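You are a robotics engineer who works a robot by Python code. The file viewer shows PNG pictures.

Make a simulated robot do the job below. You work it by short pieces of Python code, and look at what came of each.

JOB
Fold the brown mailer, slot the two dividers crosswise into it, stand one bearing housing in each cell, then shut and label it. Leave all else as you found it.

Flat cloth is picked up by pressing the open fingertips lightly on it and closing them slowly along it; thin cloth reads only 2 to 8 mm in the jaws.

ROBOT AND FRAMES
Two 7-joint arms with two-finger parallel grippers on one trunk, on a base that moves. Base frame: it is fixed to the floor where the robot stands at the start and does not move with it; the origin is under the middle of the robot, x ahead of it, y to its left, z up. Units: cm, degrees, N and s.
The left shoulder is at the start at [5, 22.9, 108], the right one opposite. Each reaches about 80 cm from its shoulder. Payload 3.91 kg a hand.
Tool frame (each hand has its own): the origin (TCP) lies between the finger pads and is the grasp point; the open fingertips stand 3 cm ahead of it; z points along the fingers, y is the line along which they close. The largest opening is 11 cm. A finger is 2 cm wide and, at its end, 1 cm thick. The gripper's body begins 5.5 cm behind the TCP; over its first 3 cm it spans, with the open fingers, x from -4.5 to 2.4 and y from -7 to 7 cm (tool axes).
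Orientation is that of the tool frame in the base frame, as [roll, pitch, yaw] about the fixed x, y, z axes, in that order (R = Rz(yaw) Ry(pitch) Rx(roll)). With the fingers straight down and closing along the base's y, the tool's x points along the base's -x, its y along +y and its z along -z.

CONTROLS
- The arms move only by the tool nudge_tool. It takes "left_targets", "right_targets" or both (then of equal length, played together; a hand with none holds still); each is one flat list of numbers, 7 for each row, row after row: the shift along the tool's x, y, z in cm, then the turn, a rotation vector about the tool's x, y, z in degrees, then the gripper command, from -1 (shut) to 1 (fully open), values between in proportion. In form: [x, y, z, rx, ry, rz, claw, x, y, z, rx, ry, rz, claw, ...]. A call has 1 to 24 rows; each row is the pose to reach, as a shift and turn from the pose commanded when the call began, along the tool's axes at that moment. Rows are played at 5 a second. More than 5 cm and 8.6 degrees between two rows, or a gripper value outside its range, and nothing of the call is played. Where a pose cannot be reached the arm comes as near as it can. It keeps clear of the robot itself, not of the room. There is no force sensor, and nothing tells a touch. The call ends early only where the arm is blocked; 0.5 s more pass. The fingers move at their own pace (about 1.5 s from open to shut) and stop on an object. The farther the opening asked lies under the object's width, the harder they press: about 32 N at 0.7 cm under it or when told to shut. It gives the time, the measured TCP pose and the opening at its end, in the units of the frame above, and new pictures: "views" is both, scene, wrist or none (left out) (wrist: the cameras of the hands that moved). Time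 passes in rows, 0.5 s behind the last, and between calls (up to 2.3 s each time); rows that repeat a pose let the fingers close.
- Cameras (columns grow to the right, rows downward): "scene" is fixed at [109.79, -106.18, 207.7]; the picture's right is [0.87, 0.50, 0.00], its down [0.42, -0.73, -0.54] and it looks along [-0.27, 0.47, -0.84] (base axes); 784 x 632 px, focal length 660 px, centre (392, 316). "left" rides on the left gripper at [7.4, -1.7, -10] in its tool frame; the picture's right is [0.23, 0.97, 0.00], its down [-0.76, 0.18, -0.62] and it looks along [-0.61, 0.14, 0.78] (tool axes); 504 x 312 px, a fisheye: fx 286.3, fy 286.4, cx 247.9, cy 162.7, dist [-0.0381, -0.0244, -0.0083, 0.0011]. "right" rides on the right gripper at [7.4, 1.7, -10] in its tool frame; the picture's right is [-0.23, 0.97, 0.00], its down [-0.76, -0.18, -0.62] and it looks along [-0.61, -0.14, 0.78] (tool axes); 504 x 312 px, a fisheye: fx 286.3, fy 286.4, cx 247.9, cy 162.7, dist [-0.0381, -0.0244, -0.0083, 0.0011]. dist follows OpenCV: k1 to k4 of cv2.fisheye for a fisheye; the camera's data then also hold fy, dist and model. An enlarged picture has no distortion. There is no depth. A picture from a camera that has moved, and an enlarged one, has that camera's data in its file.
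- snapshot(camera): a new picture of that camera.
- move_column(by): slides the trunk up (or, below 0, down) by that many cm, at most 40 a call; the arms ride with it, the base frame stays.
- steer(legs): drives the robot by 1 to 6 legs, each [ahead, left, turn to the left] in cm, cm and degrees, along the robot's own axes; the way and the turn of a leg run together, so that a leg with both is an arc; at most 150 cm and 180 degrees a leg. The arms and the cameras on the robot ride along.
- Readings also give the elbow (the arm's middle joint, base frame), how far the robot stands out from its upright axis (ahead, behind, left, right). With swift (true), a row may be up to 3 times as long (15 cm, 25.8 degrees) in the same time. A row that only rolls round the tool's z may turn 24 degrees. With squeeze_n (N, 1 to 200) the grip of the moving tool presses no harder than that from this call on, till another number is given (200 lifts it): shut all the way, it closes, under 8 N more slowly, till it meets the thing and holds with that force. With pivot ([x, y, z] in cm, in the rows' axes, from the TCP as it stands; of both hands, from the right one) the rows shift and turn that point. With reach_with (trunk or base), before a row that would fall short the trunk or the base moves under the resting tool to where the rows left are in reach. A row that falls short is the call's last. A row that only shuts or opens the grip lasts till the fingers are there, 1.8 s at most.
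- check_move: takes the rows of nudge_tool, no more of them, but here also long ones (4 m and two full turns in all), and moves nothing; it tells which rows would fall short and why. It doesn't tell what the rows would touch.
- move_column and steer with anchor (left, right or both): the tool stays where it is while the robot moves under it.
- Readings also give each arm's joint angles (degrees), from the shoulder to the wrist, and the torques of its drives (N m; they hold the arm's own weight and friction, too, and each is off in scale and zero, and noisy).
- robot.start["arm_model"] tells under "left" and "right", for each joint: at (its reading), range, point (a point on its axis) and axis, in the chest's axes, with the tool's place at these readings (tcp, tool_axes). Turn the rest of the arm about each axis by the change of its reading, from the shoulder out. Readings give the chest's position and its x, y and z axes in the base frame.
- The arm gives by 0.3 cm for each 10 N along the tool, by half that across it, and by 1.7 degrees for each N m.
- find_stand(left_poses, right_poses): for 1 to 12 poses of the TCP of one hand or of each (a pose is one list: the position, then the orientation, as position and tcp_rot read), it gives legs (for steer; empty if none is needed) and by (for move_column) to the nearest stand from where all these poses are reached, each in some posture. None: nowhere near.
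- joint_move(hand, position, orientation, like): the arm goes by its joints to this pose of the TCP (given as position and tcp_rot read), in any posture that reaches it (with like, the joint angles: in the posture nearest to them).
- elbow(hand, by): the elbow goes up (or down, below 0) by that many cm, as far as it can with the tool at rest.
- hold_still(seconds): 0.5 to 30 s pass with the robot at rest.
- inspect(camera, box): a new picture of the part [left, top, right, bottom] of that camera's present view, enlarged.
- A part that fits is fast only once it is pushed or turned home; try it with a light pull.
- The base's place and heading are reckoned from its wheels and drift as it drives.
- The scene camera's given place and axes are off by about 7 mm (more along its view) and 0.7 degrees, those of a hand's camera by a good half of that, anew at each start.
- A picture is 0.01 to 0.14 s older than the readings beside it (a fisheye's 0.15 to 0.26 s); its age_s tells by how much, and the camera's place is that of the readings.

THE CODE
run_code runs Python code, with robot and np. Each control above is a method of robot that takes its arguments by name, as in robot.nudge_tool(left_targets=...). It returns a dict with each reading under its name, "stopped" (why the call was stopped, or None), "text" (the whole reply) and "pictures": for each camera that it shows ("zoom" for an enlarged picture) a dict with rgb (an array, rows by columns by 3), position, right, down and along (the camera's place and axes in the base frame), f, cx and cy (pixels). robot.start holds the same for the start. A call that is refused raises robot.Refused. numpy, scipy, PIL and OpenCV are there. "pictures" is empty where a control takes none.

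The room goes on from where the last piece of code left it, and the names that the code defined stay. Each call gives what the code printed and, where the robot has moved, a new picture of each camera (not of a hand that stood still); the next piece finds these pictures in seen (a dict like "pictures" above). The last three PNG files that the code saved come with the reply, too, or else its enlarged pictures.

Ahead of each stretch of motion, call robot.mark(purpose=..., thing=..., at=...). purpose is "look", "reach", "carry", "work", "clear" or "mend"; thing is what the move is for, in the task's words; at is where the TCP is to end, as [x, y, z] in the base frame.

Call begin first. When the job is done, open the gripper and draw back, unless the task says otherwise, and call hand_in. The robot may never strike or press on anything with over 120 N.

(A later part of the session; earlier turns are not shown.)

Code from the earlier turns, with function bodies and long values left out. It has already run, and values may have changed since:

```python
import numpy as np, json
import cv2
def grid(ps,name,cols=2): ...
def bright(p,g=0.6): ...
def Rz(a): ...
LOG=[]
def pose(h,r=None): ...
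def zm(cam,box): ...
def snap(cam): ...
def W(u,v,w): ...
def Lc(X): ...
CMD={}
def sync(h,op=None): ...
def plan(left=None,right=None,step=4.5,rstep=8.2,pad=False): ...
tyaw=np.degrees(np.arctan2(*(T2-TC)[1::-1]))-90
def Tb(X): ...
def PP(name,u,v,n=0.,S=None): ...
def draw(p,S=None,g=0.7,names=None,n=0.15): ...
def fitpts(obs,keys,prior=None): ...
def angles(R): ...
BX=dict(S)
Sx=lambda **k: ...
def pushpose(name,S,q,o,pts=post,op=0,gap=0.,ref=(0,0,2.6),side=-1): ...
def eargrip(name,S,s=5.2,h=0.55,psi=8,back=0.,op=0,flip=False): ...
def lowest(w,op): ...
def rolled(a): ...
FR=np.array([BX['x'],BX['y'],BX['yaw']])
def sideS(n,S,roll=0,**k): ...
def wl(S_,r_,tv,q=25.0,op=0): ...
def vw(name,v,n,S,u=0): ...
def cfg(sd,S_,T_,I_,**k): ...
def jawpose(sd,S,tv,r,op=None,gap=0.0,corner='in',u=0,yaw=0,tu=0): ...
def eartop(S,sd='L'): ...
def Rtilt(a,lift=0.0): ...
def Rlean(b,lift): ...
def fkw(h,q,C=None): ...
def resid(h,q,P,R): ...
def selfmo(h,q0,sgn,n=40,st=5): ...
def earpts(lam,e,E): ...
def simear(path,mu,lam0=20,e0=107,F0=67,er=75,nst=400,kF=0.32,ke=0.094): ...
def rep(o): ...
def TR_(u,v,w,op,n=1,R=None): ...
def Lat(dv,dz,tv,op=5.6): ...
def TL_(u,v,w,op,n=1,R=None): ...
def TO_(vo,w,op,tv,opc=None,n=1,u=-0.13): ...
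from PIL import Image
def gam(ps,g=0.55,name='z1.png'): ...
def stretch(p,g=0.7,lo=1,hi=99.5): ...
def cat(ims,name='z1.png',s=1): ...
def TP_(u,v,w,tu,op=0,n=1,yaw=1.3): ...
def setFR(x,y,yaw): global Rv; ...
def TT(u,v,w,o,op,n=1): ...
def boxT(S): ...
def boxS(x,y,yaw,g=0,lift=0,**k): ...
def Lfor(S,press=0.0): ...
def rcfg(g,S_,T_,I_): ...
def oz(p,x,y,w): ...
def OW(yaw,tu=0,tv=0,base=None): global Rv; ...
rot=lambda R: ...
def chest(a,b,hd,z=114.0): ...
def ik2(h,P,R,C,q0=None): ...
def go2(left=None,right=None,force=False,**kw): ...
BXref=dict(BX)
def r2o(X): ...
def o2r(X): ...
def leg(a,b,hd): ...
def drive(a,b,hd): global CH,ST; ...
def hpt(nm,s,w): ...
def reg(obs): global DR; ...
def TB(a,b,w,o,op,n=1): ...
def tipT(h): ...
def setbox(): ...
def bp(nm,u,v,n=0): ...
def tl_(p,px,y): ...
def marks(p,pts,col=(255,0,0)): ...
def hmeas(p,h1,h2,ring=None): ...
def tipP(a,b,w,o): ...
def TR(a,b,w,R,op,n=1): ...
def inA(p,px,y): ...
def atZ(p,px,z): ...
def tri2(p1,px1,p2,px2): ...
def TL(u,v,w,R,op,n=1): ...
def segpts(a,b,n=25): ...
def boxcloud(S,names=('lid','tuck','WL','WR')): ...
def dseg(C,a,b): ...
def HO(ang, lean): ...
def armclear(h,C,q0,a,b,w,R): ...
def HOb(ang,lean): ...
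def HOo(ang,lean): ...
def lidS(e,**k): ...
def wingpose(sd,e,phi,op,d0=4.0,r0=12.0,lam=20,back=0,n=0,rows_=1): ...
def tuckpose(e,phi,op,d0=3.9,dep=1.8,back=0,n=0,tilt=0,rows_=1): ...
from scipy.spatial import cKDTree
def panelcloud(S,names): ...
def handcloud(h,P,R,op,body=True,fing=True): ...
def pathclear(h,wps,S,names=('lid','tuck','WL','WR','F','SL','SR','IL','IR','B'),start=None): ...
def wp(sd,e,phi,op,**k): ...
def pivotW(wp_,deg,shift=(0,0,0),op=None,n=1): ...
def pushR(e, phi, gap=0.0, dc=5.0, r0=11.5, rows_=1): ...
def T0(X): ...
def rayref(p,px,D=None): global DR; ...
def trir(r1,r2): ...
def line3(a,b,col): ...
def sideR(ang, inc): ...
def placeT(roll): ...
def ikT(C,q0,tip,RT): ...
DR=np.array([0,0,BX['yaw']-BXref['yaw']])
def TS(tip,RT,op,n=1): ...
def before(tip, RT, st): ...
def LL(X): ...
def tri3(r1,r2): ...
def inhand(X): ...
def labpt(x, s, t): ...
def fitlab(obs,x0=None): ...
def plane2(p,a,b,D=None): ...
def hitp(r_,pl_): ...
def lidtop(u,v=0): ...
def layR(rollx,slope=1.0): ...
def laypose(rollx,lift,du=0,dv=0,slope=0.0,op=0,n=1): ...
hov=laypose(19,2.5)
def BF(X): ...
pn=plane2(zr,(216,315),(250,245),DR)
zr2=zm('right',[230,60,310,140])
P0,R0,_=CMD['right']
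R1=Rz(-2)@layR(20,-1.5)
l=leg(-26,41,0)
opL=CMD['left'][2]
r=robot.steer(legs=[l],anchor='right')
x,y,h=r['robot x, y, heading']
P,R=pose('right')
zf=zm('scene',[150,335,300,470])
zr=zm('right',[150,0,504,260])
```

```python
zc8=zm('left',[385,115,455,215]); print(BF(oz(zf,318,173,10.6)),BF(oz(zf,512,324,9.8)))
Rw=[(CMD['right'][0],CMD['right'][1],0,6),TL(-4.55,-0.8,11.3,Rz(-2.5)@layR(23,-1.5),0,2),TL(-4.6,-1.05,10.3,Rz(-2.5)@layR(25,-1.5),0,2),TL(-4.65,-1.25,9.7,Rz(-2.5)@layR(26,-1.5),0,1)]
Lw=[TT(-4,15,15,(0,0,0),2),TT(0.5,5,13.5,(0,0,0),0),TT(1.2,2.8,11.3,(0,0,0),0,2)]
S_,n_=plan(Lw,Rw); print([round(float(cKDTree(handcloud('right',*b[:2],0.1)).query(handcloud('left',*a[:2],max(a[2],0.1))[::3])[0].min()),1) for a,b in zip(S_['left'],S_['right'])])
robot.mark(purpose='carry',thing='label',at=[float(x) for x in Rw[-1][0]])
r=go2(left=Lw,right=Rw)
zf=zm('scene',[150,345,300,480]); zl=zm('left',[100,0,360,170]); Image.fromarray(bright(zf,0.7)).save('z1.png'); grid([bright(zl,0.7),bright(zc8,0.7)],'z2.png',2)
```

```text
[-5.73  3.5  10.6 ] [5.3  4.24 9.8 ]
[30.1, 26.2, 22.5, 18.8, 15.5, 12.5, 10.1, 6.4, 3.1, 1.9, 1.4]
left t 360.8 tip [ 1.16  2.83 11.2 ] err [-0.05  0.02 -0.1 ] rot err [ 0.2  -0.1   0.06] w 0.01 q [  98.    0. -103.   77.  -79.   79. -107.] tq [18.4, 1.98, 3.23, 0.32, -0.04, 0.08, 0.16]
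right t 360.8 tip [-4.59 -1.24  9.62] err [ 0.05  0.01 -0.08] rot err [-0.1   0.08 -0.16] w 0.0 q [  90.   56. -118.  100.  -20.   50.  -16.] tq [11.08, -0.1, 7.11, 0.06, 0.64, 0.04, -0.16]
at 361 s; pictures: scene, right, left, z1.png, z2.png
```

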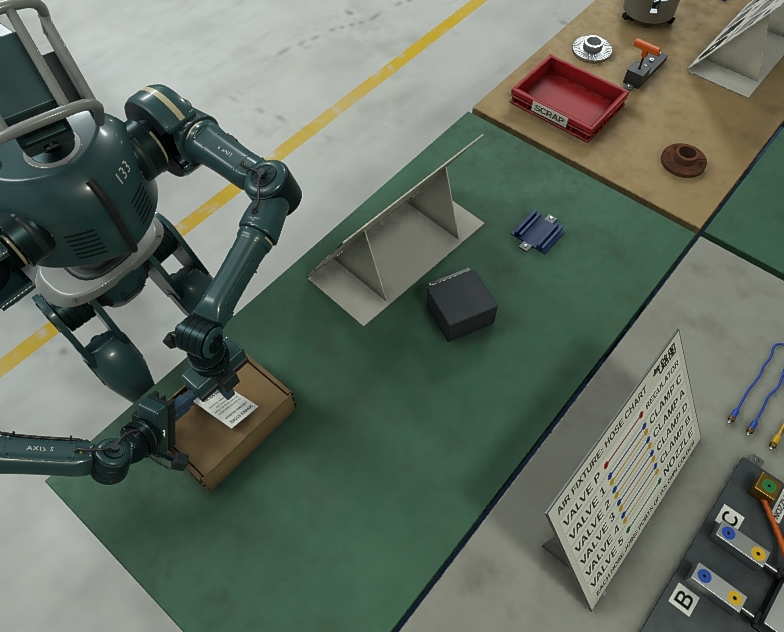

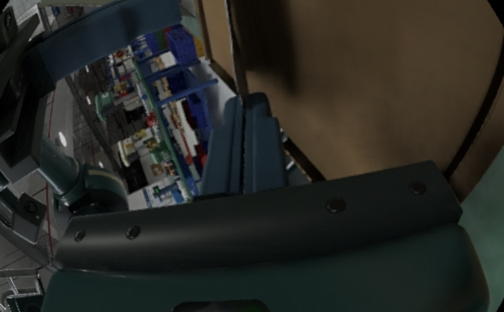

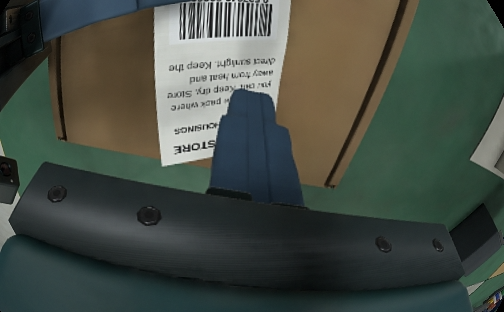

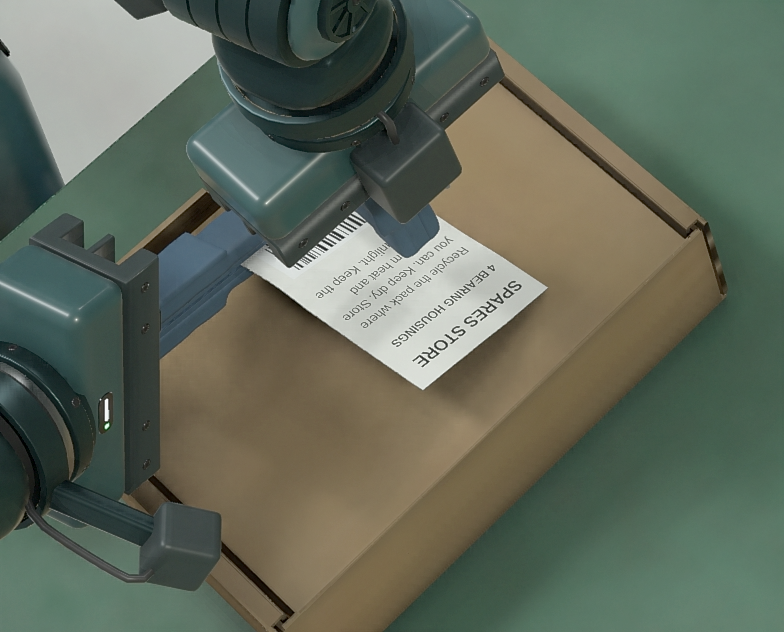

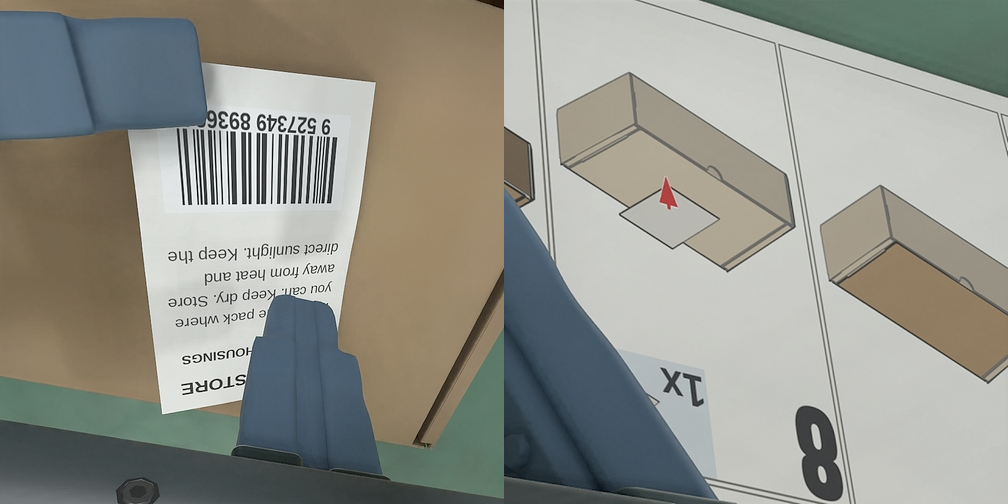

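```python
print('end far',BF(oz(zf,547,289,7.7)),'far corner (L cam)',np.round(Lc(oz(zl,376,82,7.35)),2),'mid',np.round(Lc(oz(zl,349,260,7.55)),2),np.round(Lc(oz(zl,338,345,7.6)),2))
X,e=tri3(rayref(zf,(423,391)),rayref(zl,(163,414),DR)); print('end near',BF(X),round(e,2))
print('lid corner L cam',np.round(Lc(oz(zl,415,441,7.76)),2),'model',np.round(Lc(PP('lid',15.72,10.8,-0.15)),2))
```

```text
end far [5.81 5.25 7.7 ] far corner (L cam) [-5.4   3.82  7.35] mid [0.02 4.62 7.55] [3.71 5.26 7.6 ]
end near [ 6.69 -1.61 10.58] 0.16
lid corner L cam [ 8.27 10.75  7.76] model [ 8.72 10.8   7.76]
at 361 s; pictures: none, as the robot has not moved
```

```python
P0,R0,_=CMD['right']; piv=W(-5.4,3.82,7.3); A=Rz(-6.5)
r=go2(right=[(piv+A@(P0-piv)+np.array([0,0,0.1])+Rz(FR[2])@np.array([0.1,0,0]),A@R0,0,3)],left=[TT(1.5,2.7,10.0,(0,0,0),0,3)])
zf=zm('scene',[150,345,300,480]); zl=zm('left',[100,0,360,170]); Image.fromarray(bright(zf,0.7)).save('z1.png'); Image.fromarray(bright(zl,0.7)).save('z2.png')
```

```text
left t 361.9 tip [1.39 2.58 9.8 ] err [-0.12 -0.13 -0.2 ] rot err [ 0.1  -0.2   0.06] w 0.01 q [  96.   -0. -104.   76.  -80.   78. -107.] tq [17.89, 0.4, 3.14, 0.08, -0.05, 0.07, 0.13]
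right t 361.9 tip [-5.02 -1.13  9.67] err [ 0.1   0.17 -0.13] rot err [-0.08 -0.   -0.06] w 0.0 q [  90.   60. -119.  106.  -21.   42.  -13.] tq [10.53, -0.38, 7.25, 0.23, 0.59, 0.12, -0.13]
at 362 s; pictures: scene, right, left, z1.png, z2.png
```

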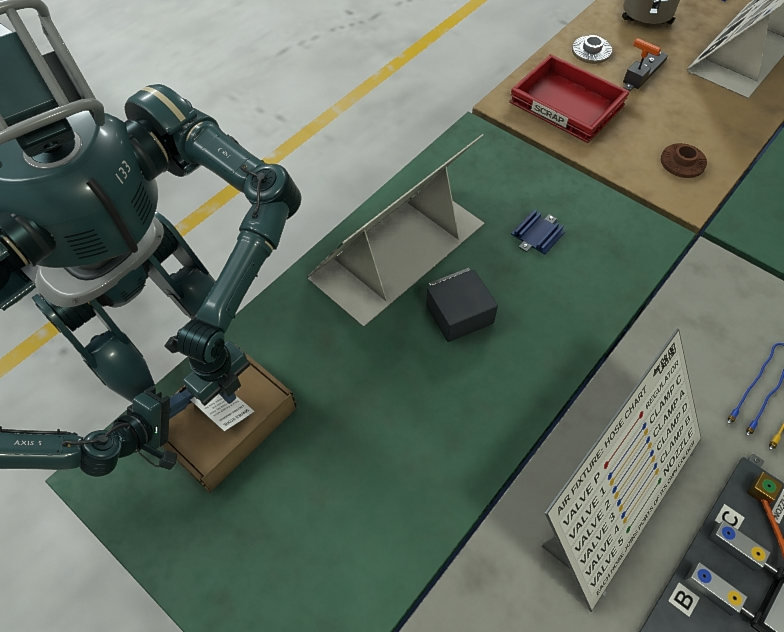

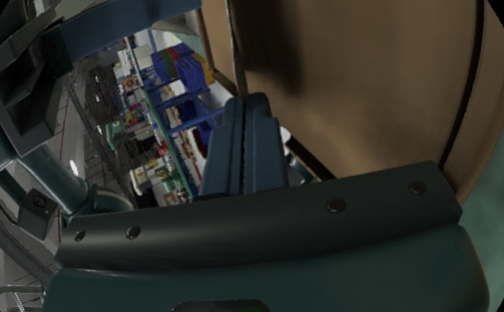

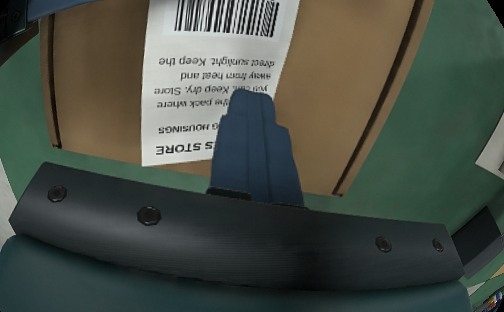

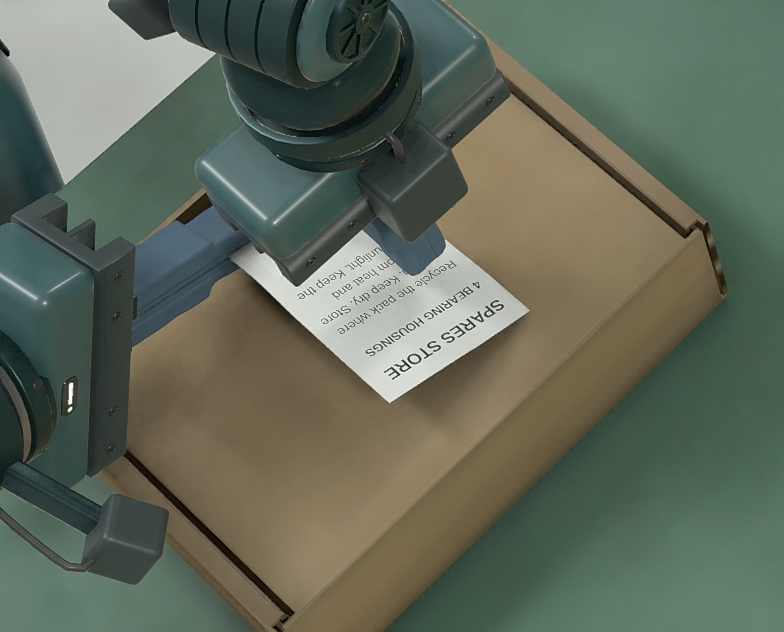

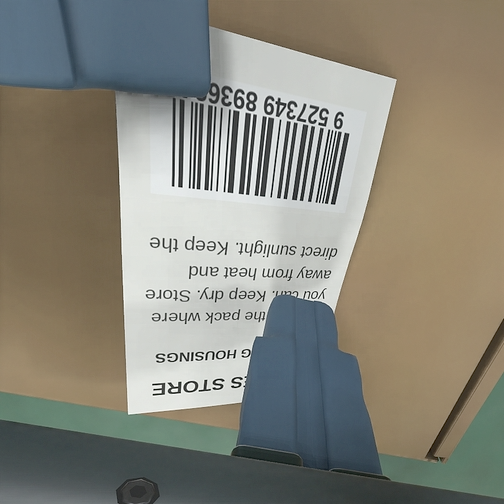

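```python
print('end far',BF(oz(zf,530,312,7.7)),'far corner',np.round(Lc(oz(zl,396,79,7.35)),2))
robot.mark(purpose='work',thing='label',at=[float(x) for x in TT(1.5,2.75,7.3,(0,0,0),0)[0]])
r=go2(left=[TT(1.5,2.75,8.2,(0,0,0),0,2),TT(1.5,2.75,7.2,(0,0,0),0,2)])
zl=zm('left',[60,0,400,200]); zr=zm('right',[150,0,400,180]); grid([bright(zl,0.7),bright(zr,0.7)],'z1.png',2)
```

```text
end far [6.04 4.06 7.7 ] far corner [-5.3   3.98  7.35]
left t 363.1 tip [1.48 2.4  7.62] err [-0.04 -0.35  0.42] rot err [-0.1  -0.3  -0.04] w 0.01 q [  94.   -1. -106.   75.  -82.   76. -107.] tq [15.02, 2.47, 1.23, 0.73, -0.11, 0.96, 0.13]
at 363 s; pictures: scene, left, z1.png
```

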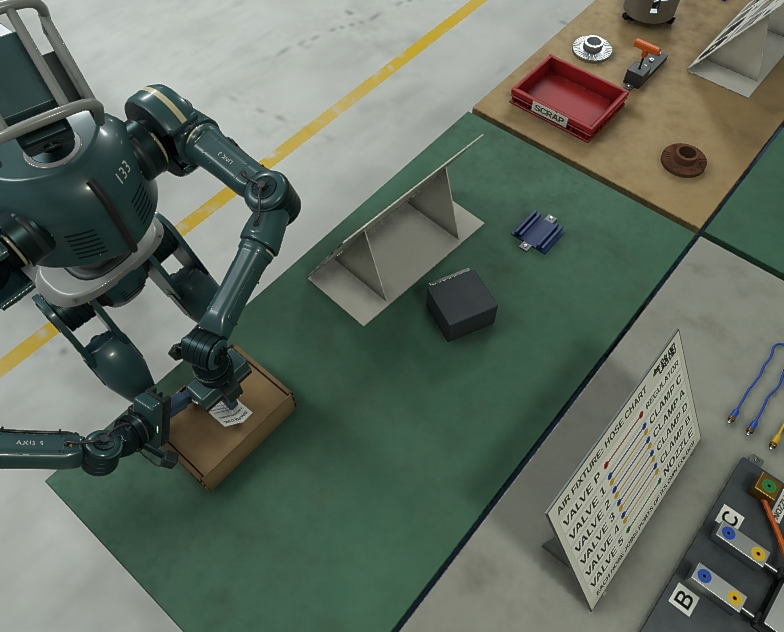

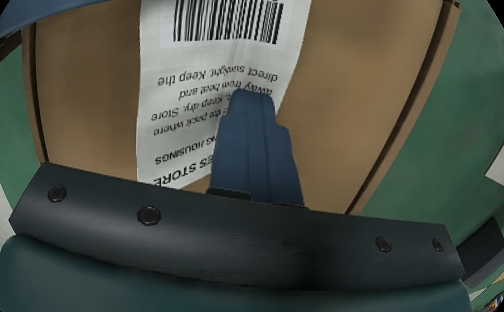

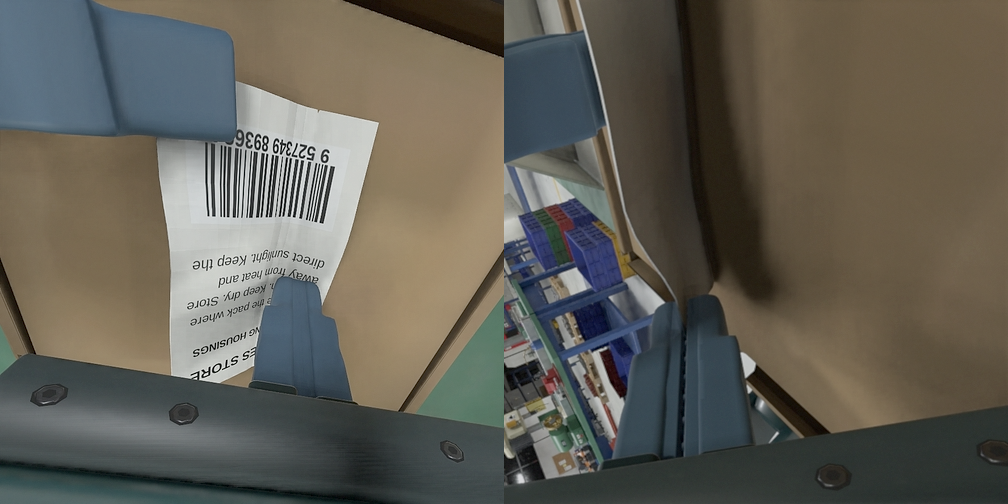

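```python
P0,R0,_=CMD['right']
robot.mark(purpose='clear',thing='label',at=[float(x) for x in P0-R0[:,2]*7+np.array([0,0,1.])])
r=go2(right=[(P0-R0[:,2]*0.3,R0,2.0,2),(P0-R0[:,2]*3.5,R0,2.4,2),(P0-R0[:,2]*7+np.array([0,0,1.]),R0,4,1)])
zf=zm('scene',[150,345,300,480]); zl=zm('left',[60,0,400,200]); zr=zm('right',[150,0,400,180]); grid([bright(zl,0.7),bright(zr,0.7)],'z1.png',2); Image.fromarray(bright(zf,0.7)).save('z2.png')
```

```text
right t 364.5 tip [-4.67 -7.55 13.85] err [-0.37 -0.11 -0.21] rot err [ 0.    0.11 -0.25] w 4.05 q [  96.   69. -118.  105.  -23.   54.  -10.] tq [10.23, -0.27, 7.55, -0.18, 0.77, 0.04, -0.12]
at 365 s; pictures: scene, right, z1.png, z2.png
```

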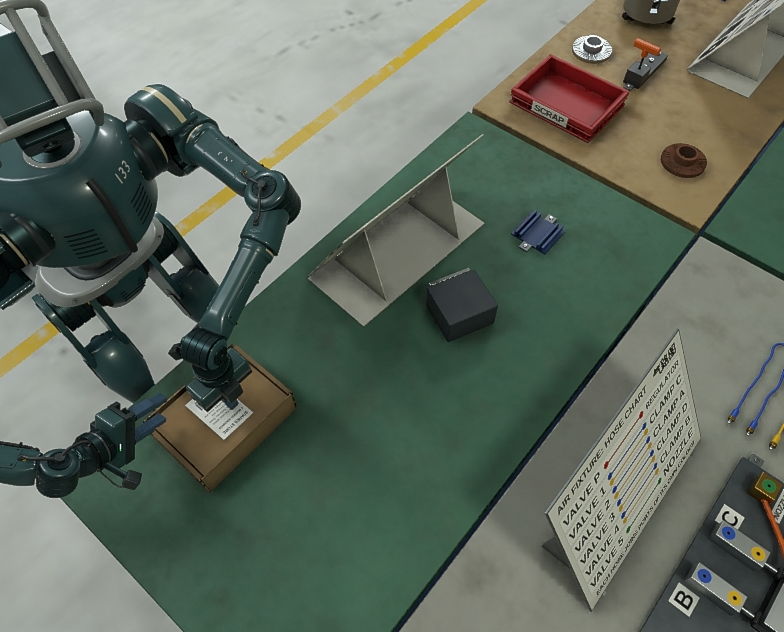

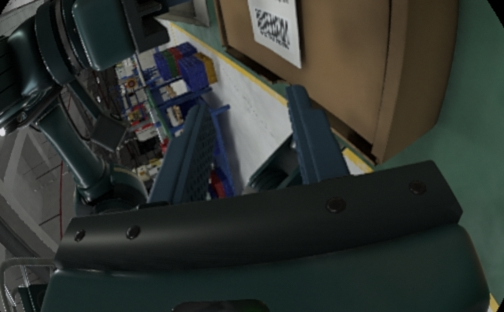

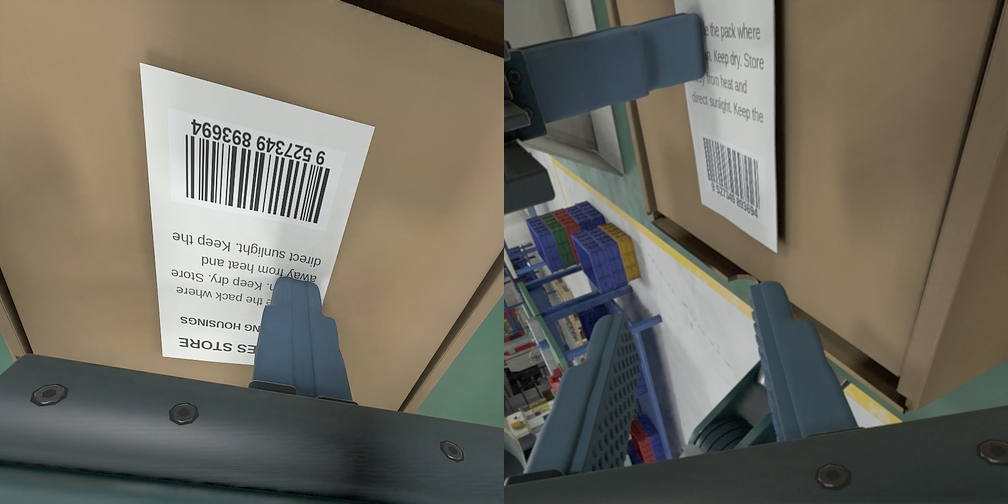

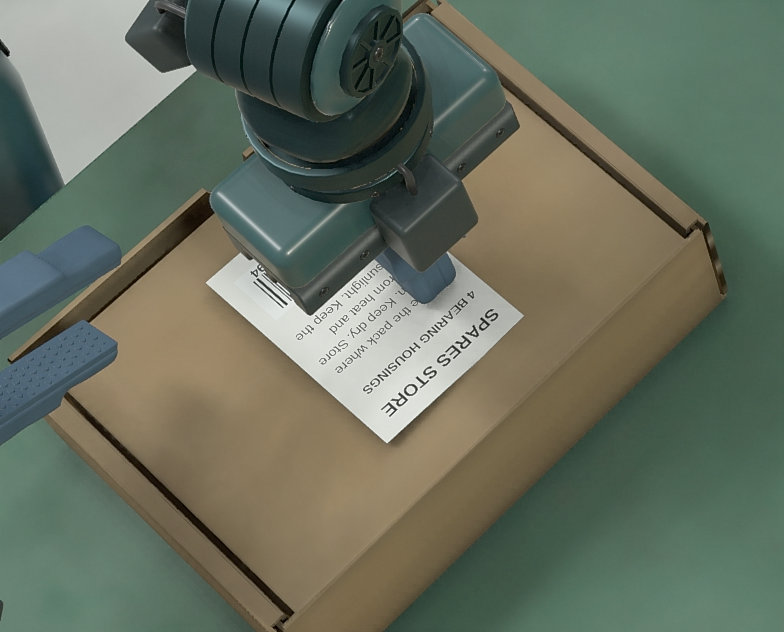

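```python
cs=[BF(oz(zf,*px,w)) for px,w in (((206,283),7.6),((388,443),7.9),((524,316),7.75))]; print(cs,np.round(Lc(oz(zl,375,127,7.4)),2),np.round(Lc(oz(zl,141,64,7.6)),2))
def ltop(u): return 7.62+(u-1.5)*0.033
def dab(u,v,op,depth): return [TT(u,v,ltop(u)+1.3,(0,0,0),op,2),TT(u,v,ltop(u)-depth,(0,0,0),op,2),TT(u,v,ltop(u)-depth,(0,0,0),op,1),TT(u,v,ltop(u)+1.2,(0,0,0),op,1)]
robot.mark(purpose='work',thing='label',at=[float(x) for x in TT(-3.5,0.1,7.3,(0,0,0),0)[0]])
r=go2(left=[TT(1.5,2.7,8.8,(0,0,0),0,1)]+dab(0.4,0.1,0,0.45)+dab(4.2,0.1,0,0.45)+dab(-3.4,0.1,0,0.45))
zf=zm('scene',[150,345,300,480]); zl=zm('left',[60,0,400,200]); zr=zm('right',[220,0,330,110]); grid([bright(zl,0.7),bright(zr,0.7)],'z1.png',2); Image.fromarray(bright(zf,0.7)).save('z2.png')
```

```text
[array([-5.36, -3.92,  7.6 ]), array([ 6.02, -3.74,  7.9 ]), array([6.01, 3.76, 7.75])] [-5.46  3.78  7.4 ] [-5.28 -3.88  7.6 ]
left t 368.7 tip [-3.4   0.03  8.79] err [-0.   -0.07  0.13] rot err [ 0.1  -0.1  -0.14] w 0.01 q [  96.   -3. -105.   83.  -82.   76.  -97.] tq [17.24, 1.54, 3.41, 0.15, 0.03, 0.29, 0.07]
at 369 s; pictures: scene, left, z1.png, z2.png
```

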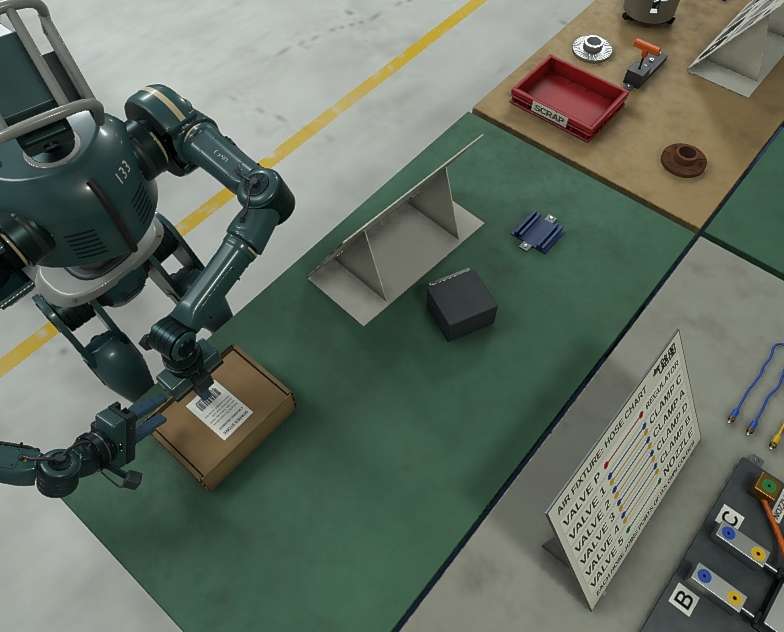

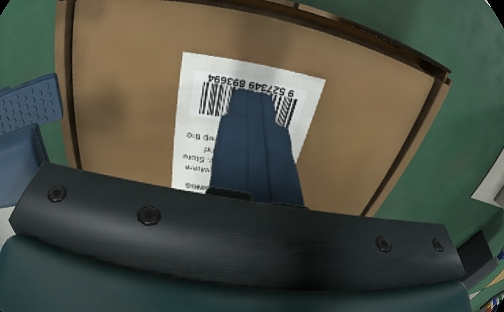

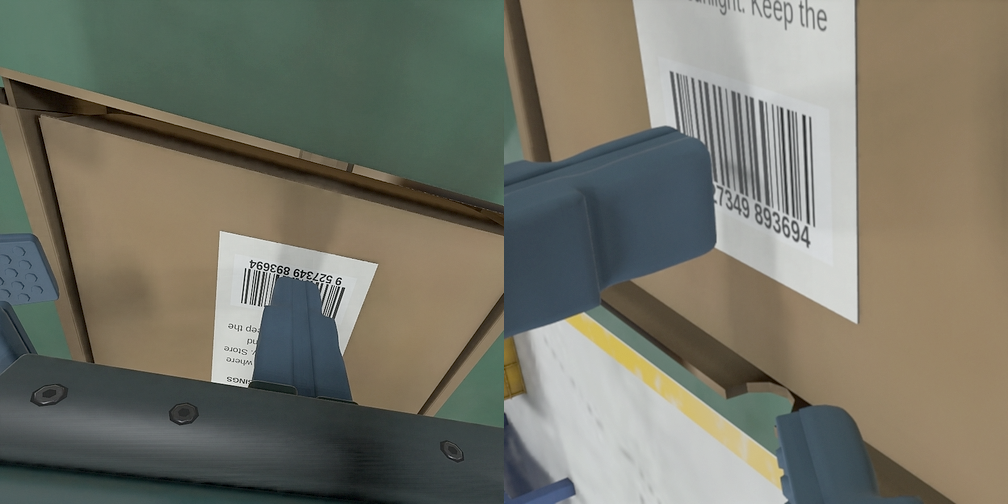

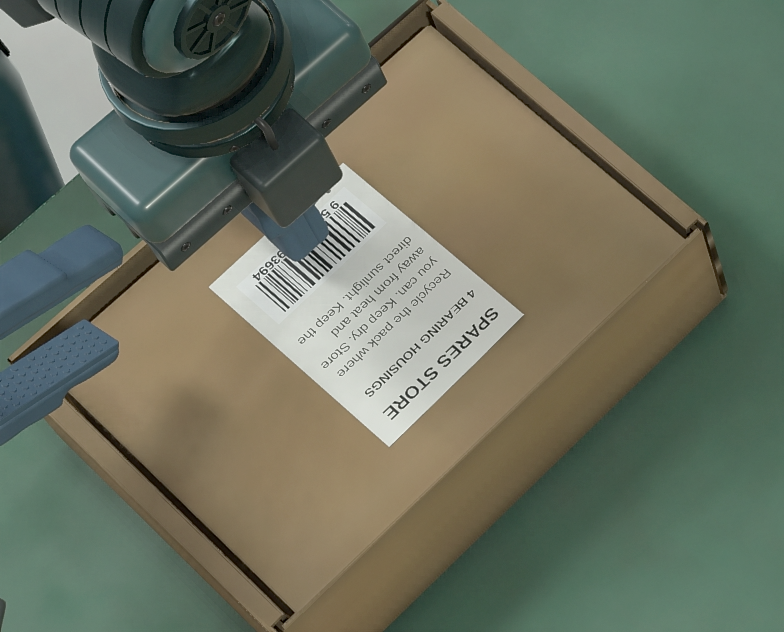

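```python
P0,R0,_=CMD['right']
Rw=[(P0-R0[:,2]*6,R0,6,2),(P0-R0[:,2]*12+Rz(FR[2])@np.array([-7,0,2.]),R0,9,3)]
Lw=[TT(-3.7,0.05,8.9,(0,0,0),4.3,2)]+dab(-3.8,0.05,4.3,0.6)+dab(0.4,0.05,4.3,0.6)+dab(4.5,0.05,4.3,0.6)
robot.mark(purpose='work',thing='label',at=[float(x) for x in TT(4.5,0,7.3,(0,0,0),0)[0]])
n0=len(LOG); r=go2(left=Lw,right=Rw,pad=True)
zf=zm('scene',[150,345,300,480]); zl=zm('left',[60,0,400,200]); zr=zm('right',[200,0,400,130]); grid([bright(zl,0.7),bright(zr,0.7)],'z1.png',2); Image.fromarray(bright(zf,0.7)).save('z2.png')
```

```text
left t 373.1 tip [ 4.32 -0.16  8.84] err [-0.19 -0.22 -0.08] rot err [ 0.1  -0.1  -0.14] w 4.25 q [  93.   -8. -104.   61.  -80.   79. -114.] tq [18.94, 0.2, 2.9, -0.07, 0.07, 0.31, 0.07]
right t 373.1 tip [ -9.72 -18.08  21.69] err [ 0.15 -0.12  0.02] rot err [ 0.13 -0.07 -0.05] w 9.02 q [ 106.   90. -111.  108.  -29.   78.   -2.] tq [6.75, -2.92, 7.37, -0.23, 0.83, -0.16, -0.09]
at 373 s; pictures: scene, right, left, z1.png, z2.png
```

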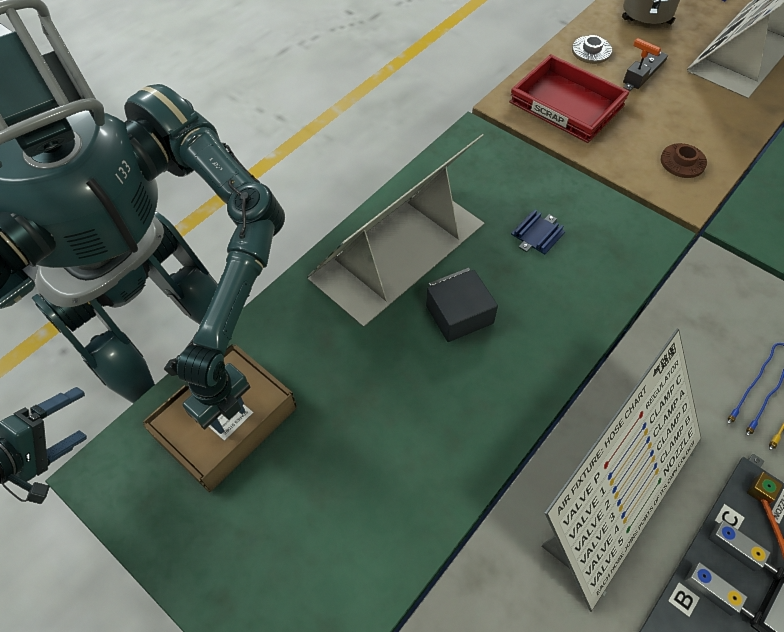

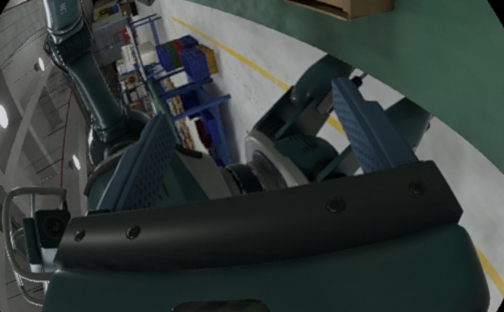

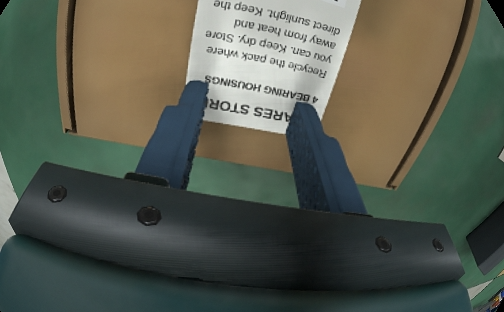

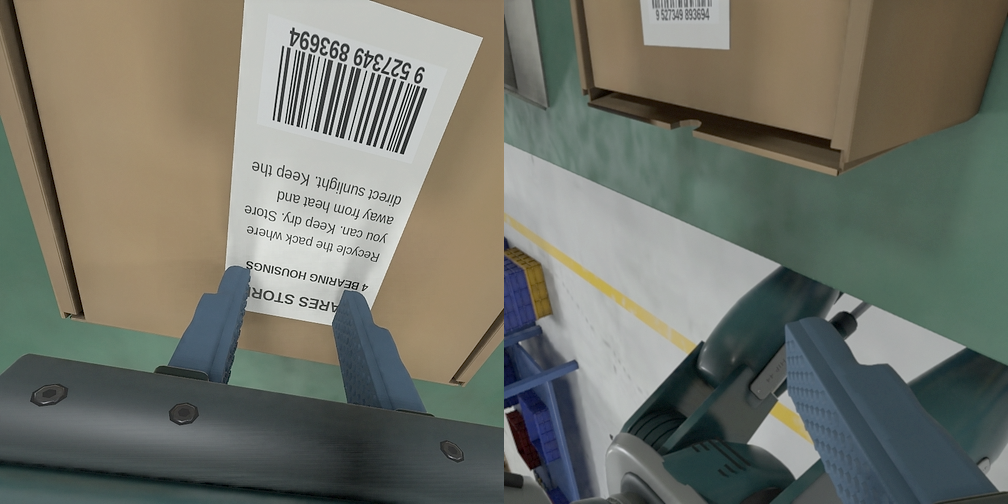

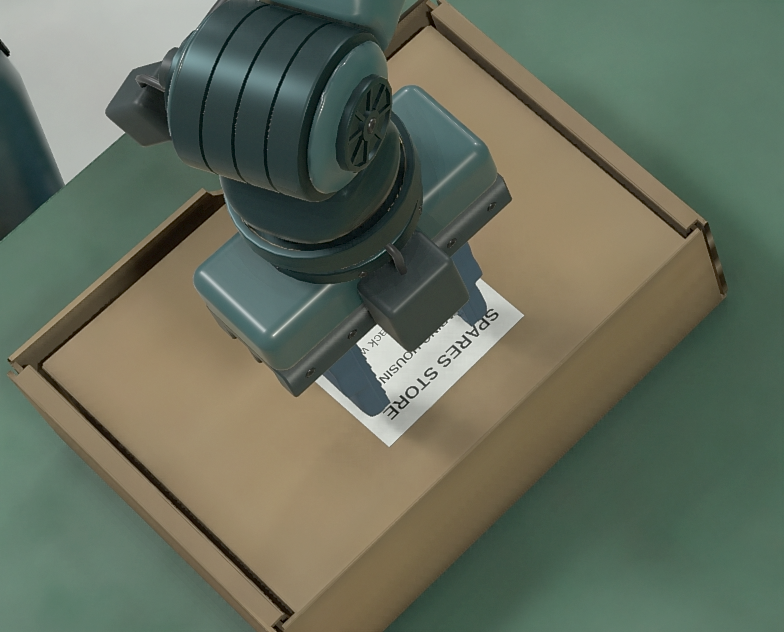

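```python
r=go2(left=[TT(4.5,0.1,ltop(4.5)-0.35,(0,0,0),4.3,2),TT(4.5,0.1,ltop(4.5)-0.35,(0,0,0),4.3,1),TT(3.2,0.1,ltop(3.2)-0.35,(0,0,0),4.3,3)])
zf2=zm('scene',[150,345,300,480]); Image.fromarray(bright(zf2,0.7)).save('z2.png'); zl=zm('left',[60,0,400,200]); Image.fromarray(bright(zl,0.7)).save('z1.png')
```

```text
left t 374.6 tip [3.23 0.   7.43] err [ 0.   -0.09  0.1 ] rot err [-0.1  -0.5   0.06] w 4.25 q [  92.   -7. -104.   65.  -82.   78. -111.] tq [15.08, -0.99, 2.09, 1.06, 0.48, 0.57, 0.14]
at 375 s; pictures: scene, left, z2.png, z1.png
```

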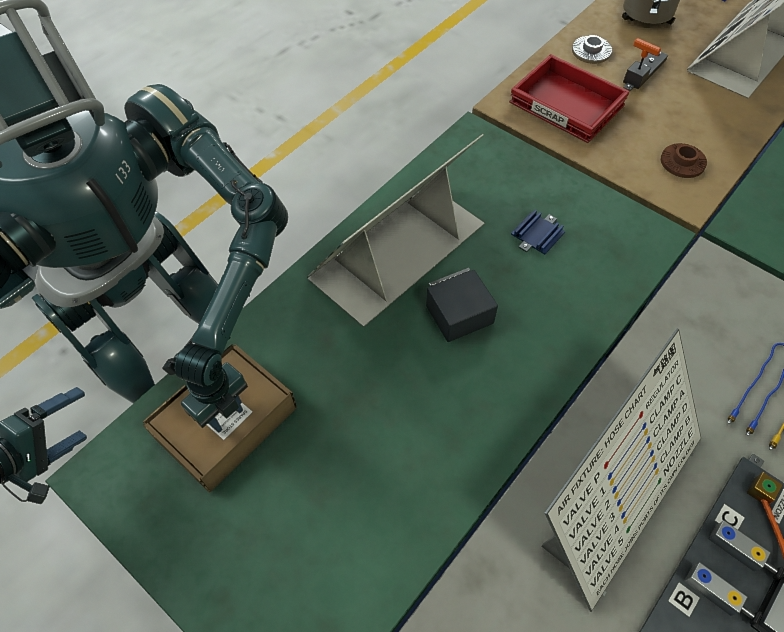

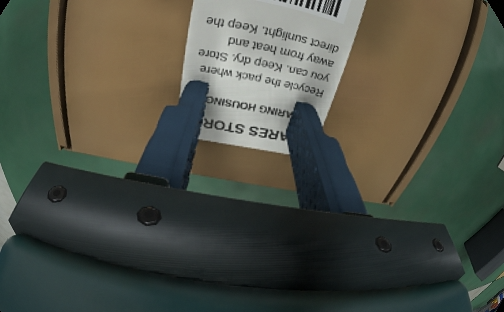

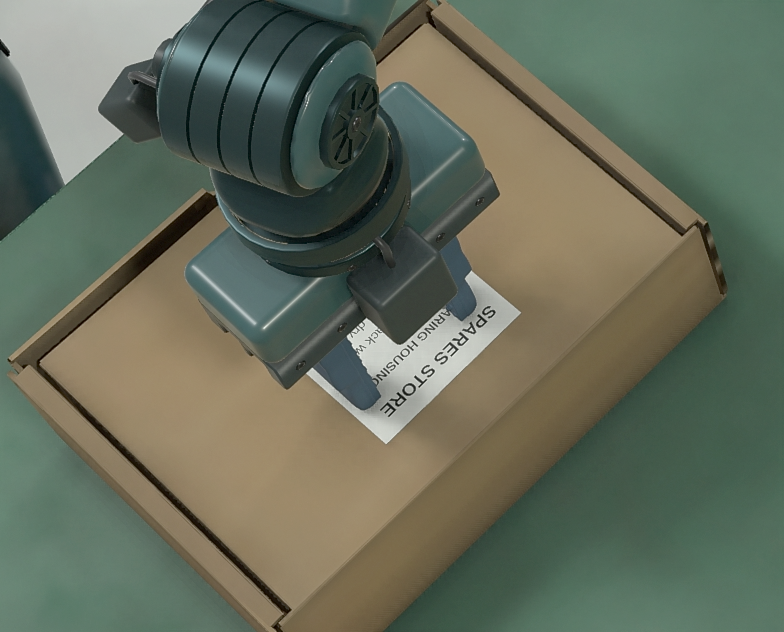

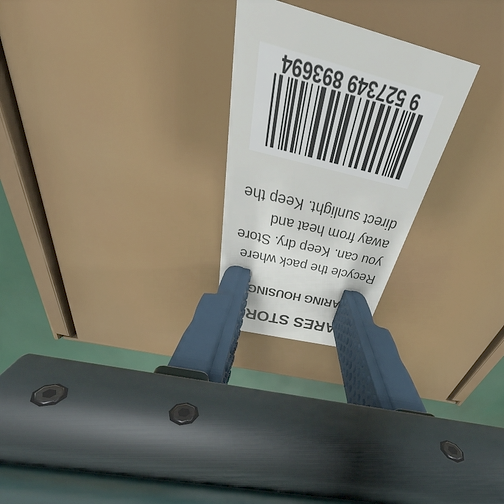

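```python
r=go2(left=[TT(-4.2,0.1,ltop(-4.2)-0.35,(0,0,0),4.3,7)])
robot.mark(purpose='clear',thing='labelled mailer',at=[float(x) for x in TT(-13,18,19,(0,0,0),9)[0]])
r=go2(left=[TT(-4.2,0.1,10,(0,0,0),4.3,2),TT(-7,5,15,(0,0,0),7)])
pl_fin=snap('left'); zl=zm('left',[20,0,400,200])
r=go2(left=[TT(-13,18,19,(0,0,0),11)])
zf2=zm('scene',[125,335,315,500]); Image.fromarray(bright(zf2,0.7)).save('z2.png'); zl2=zm('left',[0,20,230,200]); grid([bright(zl,0.7),bright(zl2,0.7)],'z1.png',2)
```

```text
left t 376.5 tip [-4.44  0.02  7.33] err [-0.26 -0.08  0.25] rot err [ 0.1  -0.3  -0.04] w 4.25 q [  96.   -3. -106.   85.  -83.   74.  -95.] tq [14.49, -0.48, 2.84, 0.63, 0.32, 0.39, 0.07]
left t 377.8 tip [-6.91  4.99 14.91] err [ 0.08 -0.02 -0.09] rot err [ 0.2  -0.2  -0.14] w 6.93 q [ 104.    8. -100.  100.  -78.   80.  -92.] tq [15.55, 0.98, 3.35, -0.18, 0.09, 0.31, 0.07]
left t 379.1 tip [-13.15  17.86  18.87] err [-0.17 -0.14 -0.13] rot err [-0.   -0.3  -0.14] w 11.01 q [111.  34. -98. 127. -74.  83. -90.] tq [13.49, -0.68, 2.75, -0.4, 0.09, 0.31, 0.17]
at 379 s; pictures: scene, left, z2.png, z1.png
```

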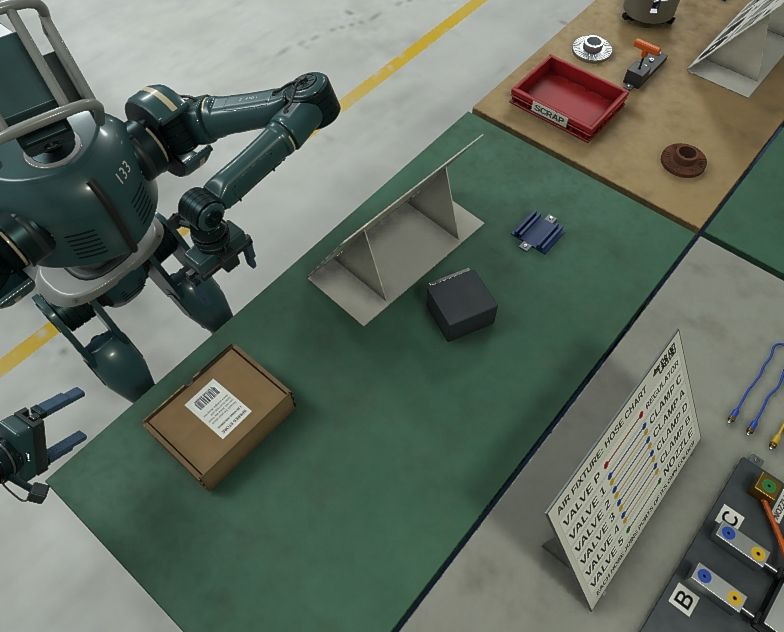

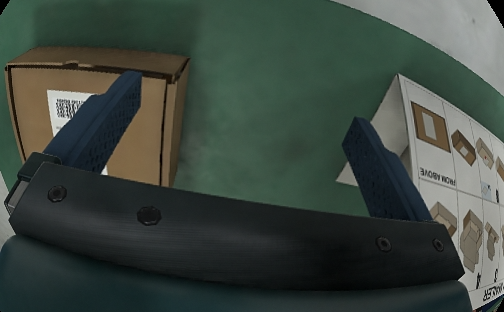

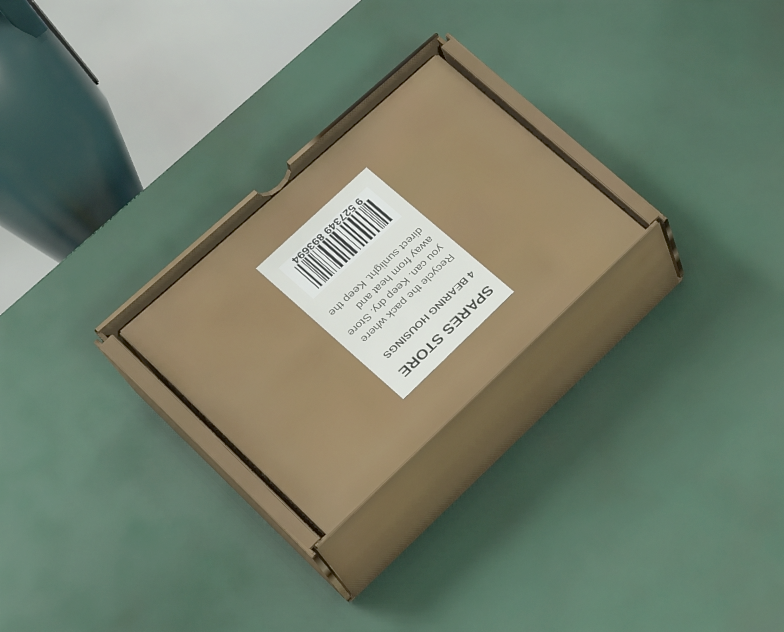

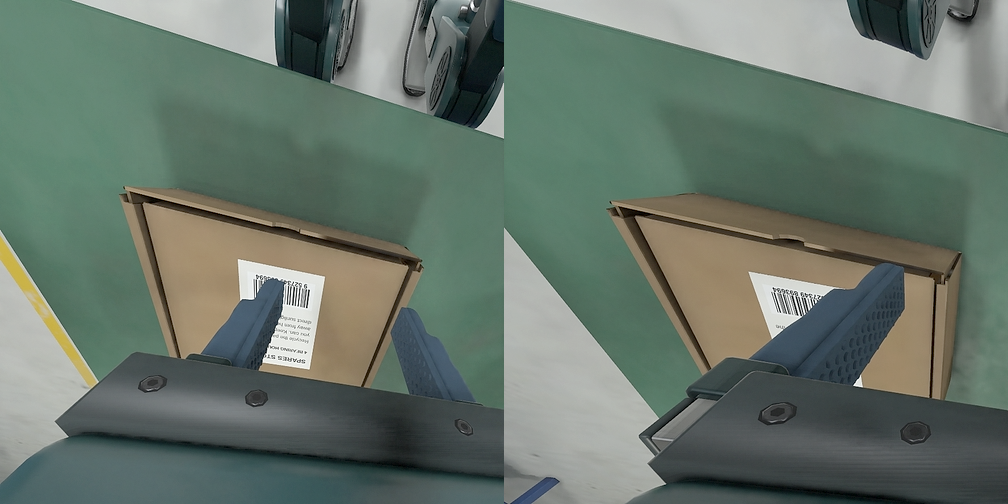

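```python
r=robot.hold_still(seconds=5); ST=r
zf3=zm('scene',[125,335,315,500]); sc=snap('scene'); s0=robot.start['pictures']['scene']['rgb']
g=lambda im: cv2.GaussianBlur(cv2.cvtColor(im,cv2.COLOR_RGB2GRAY),(0,0),1).astype(np.float32)
for nm,(x0,y0,x1,y1) in dict(lidfront=(110,290,180,360),label=(330,150,400,220)).items():
    print(nm,np.round(cv2.phaseCorrelate(g(zf2['rgb'])[y0:y1,x0:x1].copy(),g(zf3['rgb'])[y0:y1,x0:x1].copy())[0],2))
keep=dict(BX); BX.update(BXref)
fitpts([(zf3,'base',(8.5,-11.9,-0.15),(351,601)),(zf3,'base',(8.5,11.9,-0.15),(683,281)),(zf3,'SL',(-8.5,19.25,-0.15),(448,35)),(zf3,'SR',(-8.5,-19.25,-0.15),(97,342)),(zf3,'lid',(32.2,10.8,-0.15),(438,55)),(zf3,'lid',(32.2,-10.8,-0.15),(119,333)),(zf3,'lid',(15.72,-10.8,-0.15),(326,535)),(zf3,'lid',(15.72,10.8,-0.15),(649,226))],['x','y','yaw','B','lid']); Sb=dict(BX); BX.update(keep); print('lid elevation',round(180-Sb['B']-Sb['lid'],1))
print('label corners',[BF(oz(zf3,*px,w)).tolist() for px,w in (((257,268),7.35),((366,168),7.35),((514,293),7.72),((403,399),7.72))])
grid([s0,sc['rgb']],'z1.png',2)
```

```text
lidfront [-0.01  0.  ]
label [ 0.   -0.02]
{'x': np.float64(51.8), 'y': np.float64(-77.68), 'yaw': np.float64(-11.05), 'B': np.float64(90.82), 'lid': np.float64(91.62)} res cm [-0.01  0.15  0.09 -0.11  0.12 -0.15 -0.2   0.06  0.   -0.01  0.02 -0.    0.06 -0.09 -0.08  0.11]
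lid elevation -2.4
label corners [[-5.61, -3.9, 7.35], [-5.77, 3.61, 7.35], [5.66, 3.77, 7.72], [5.73, -3.79, 7.72]]
at 384 s; pictures: scene, z1.png
```

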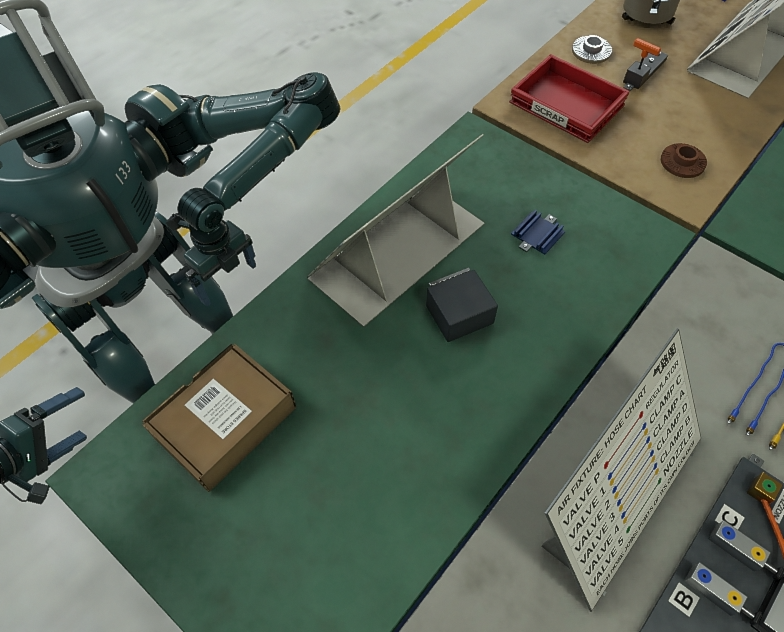

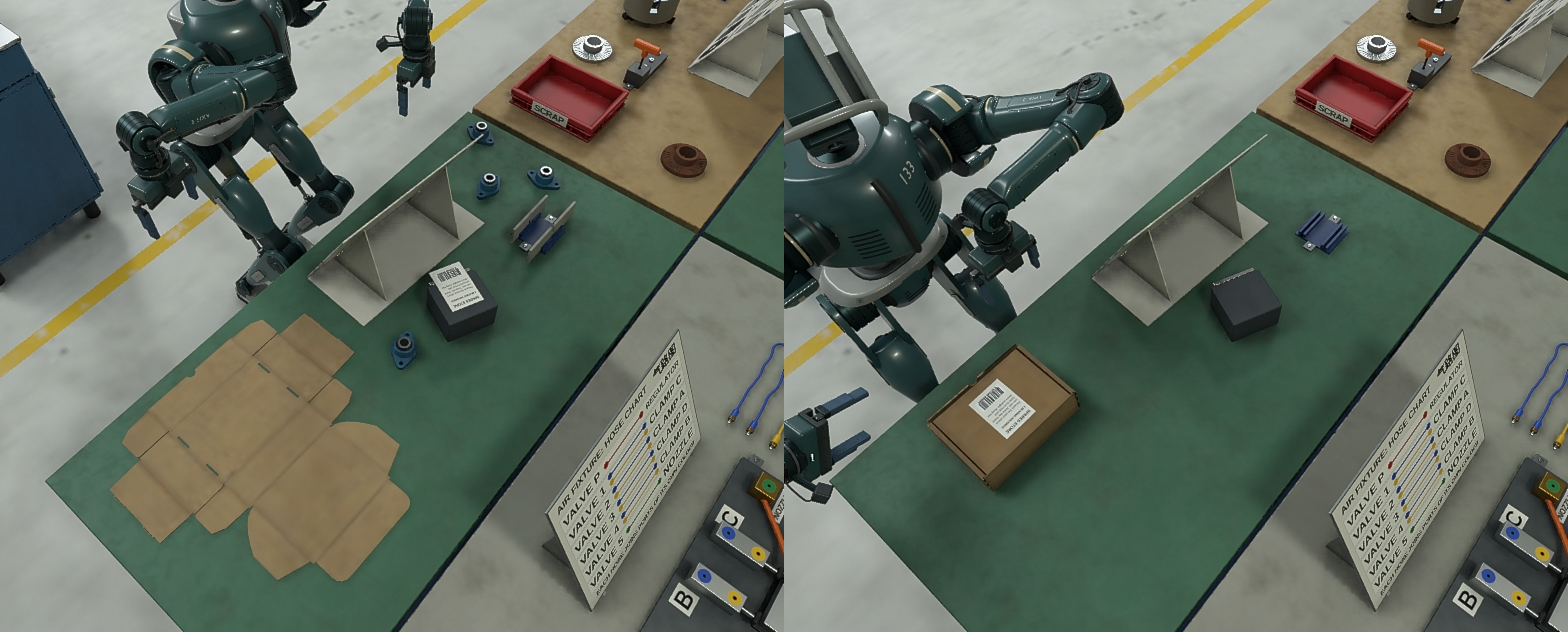

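Request:
hand_in()

```text
Handed in.
```

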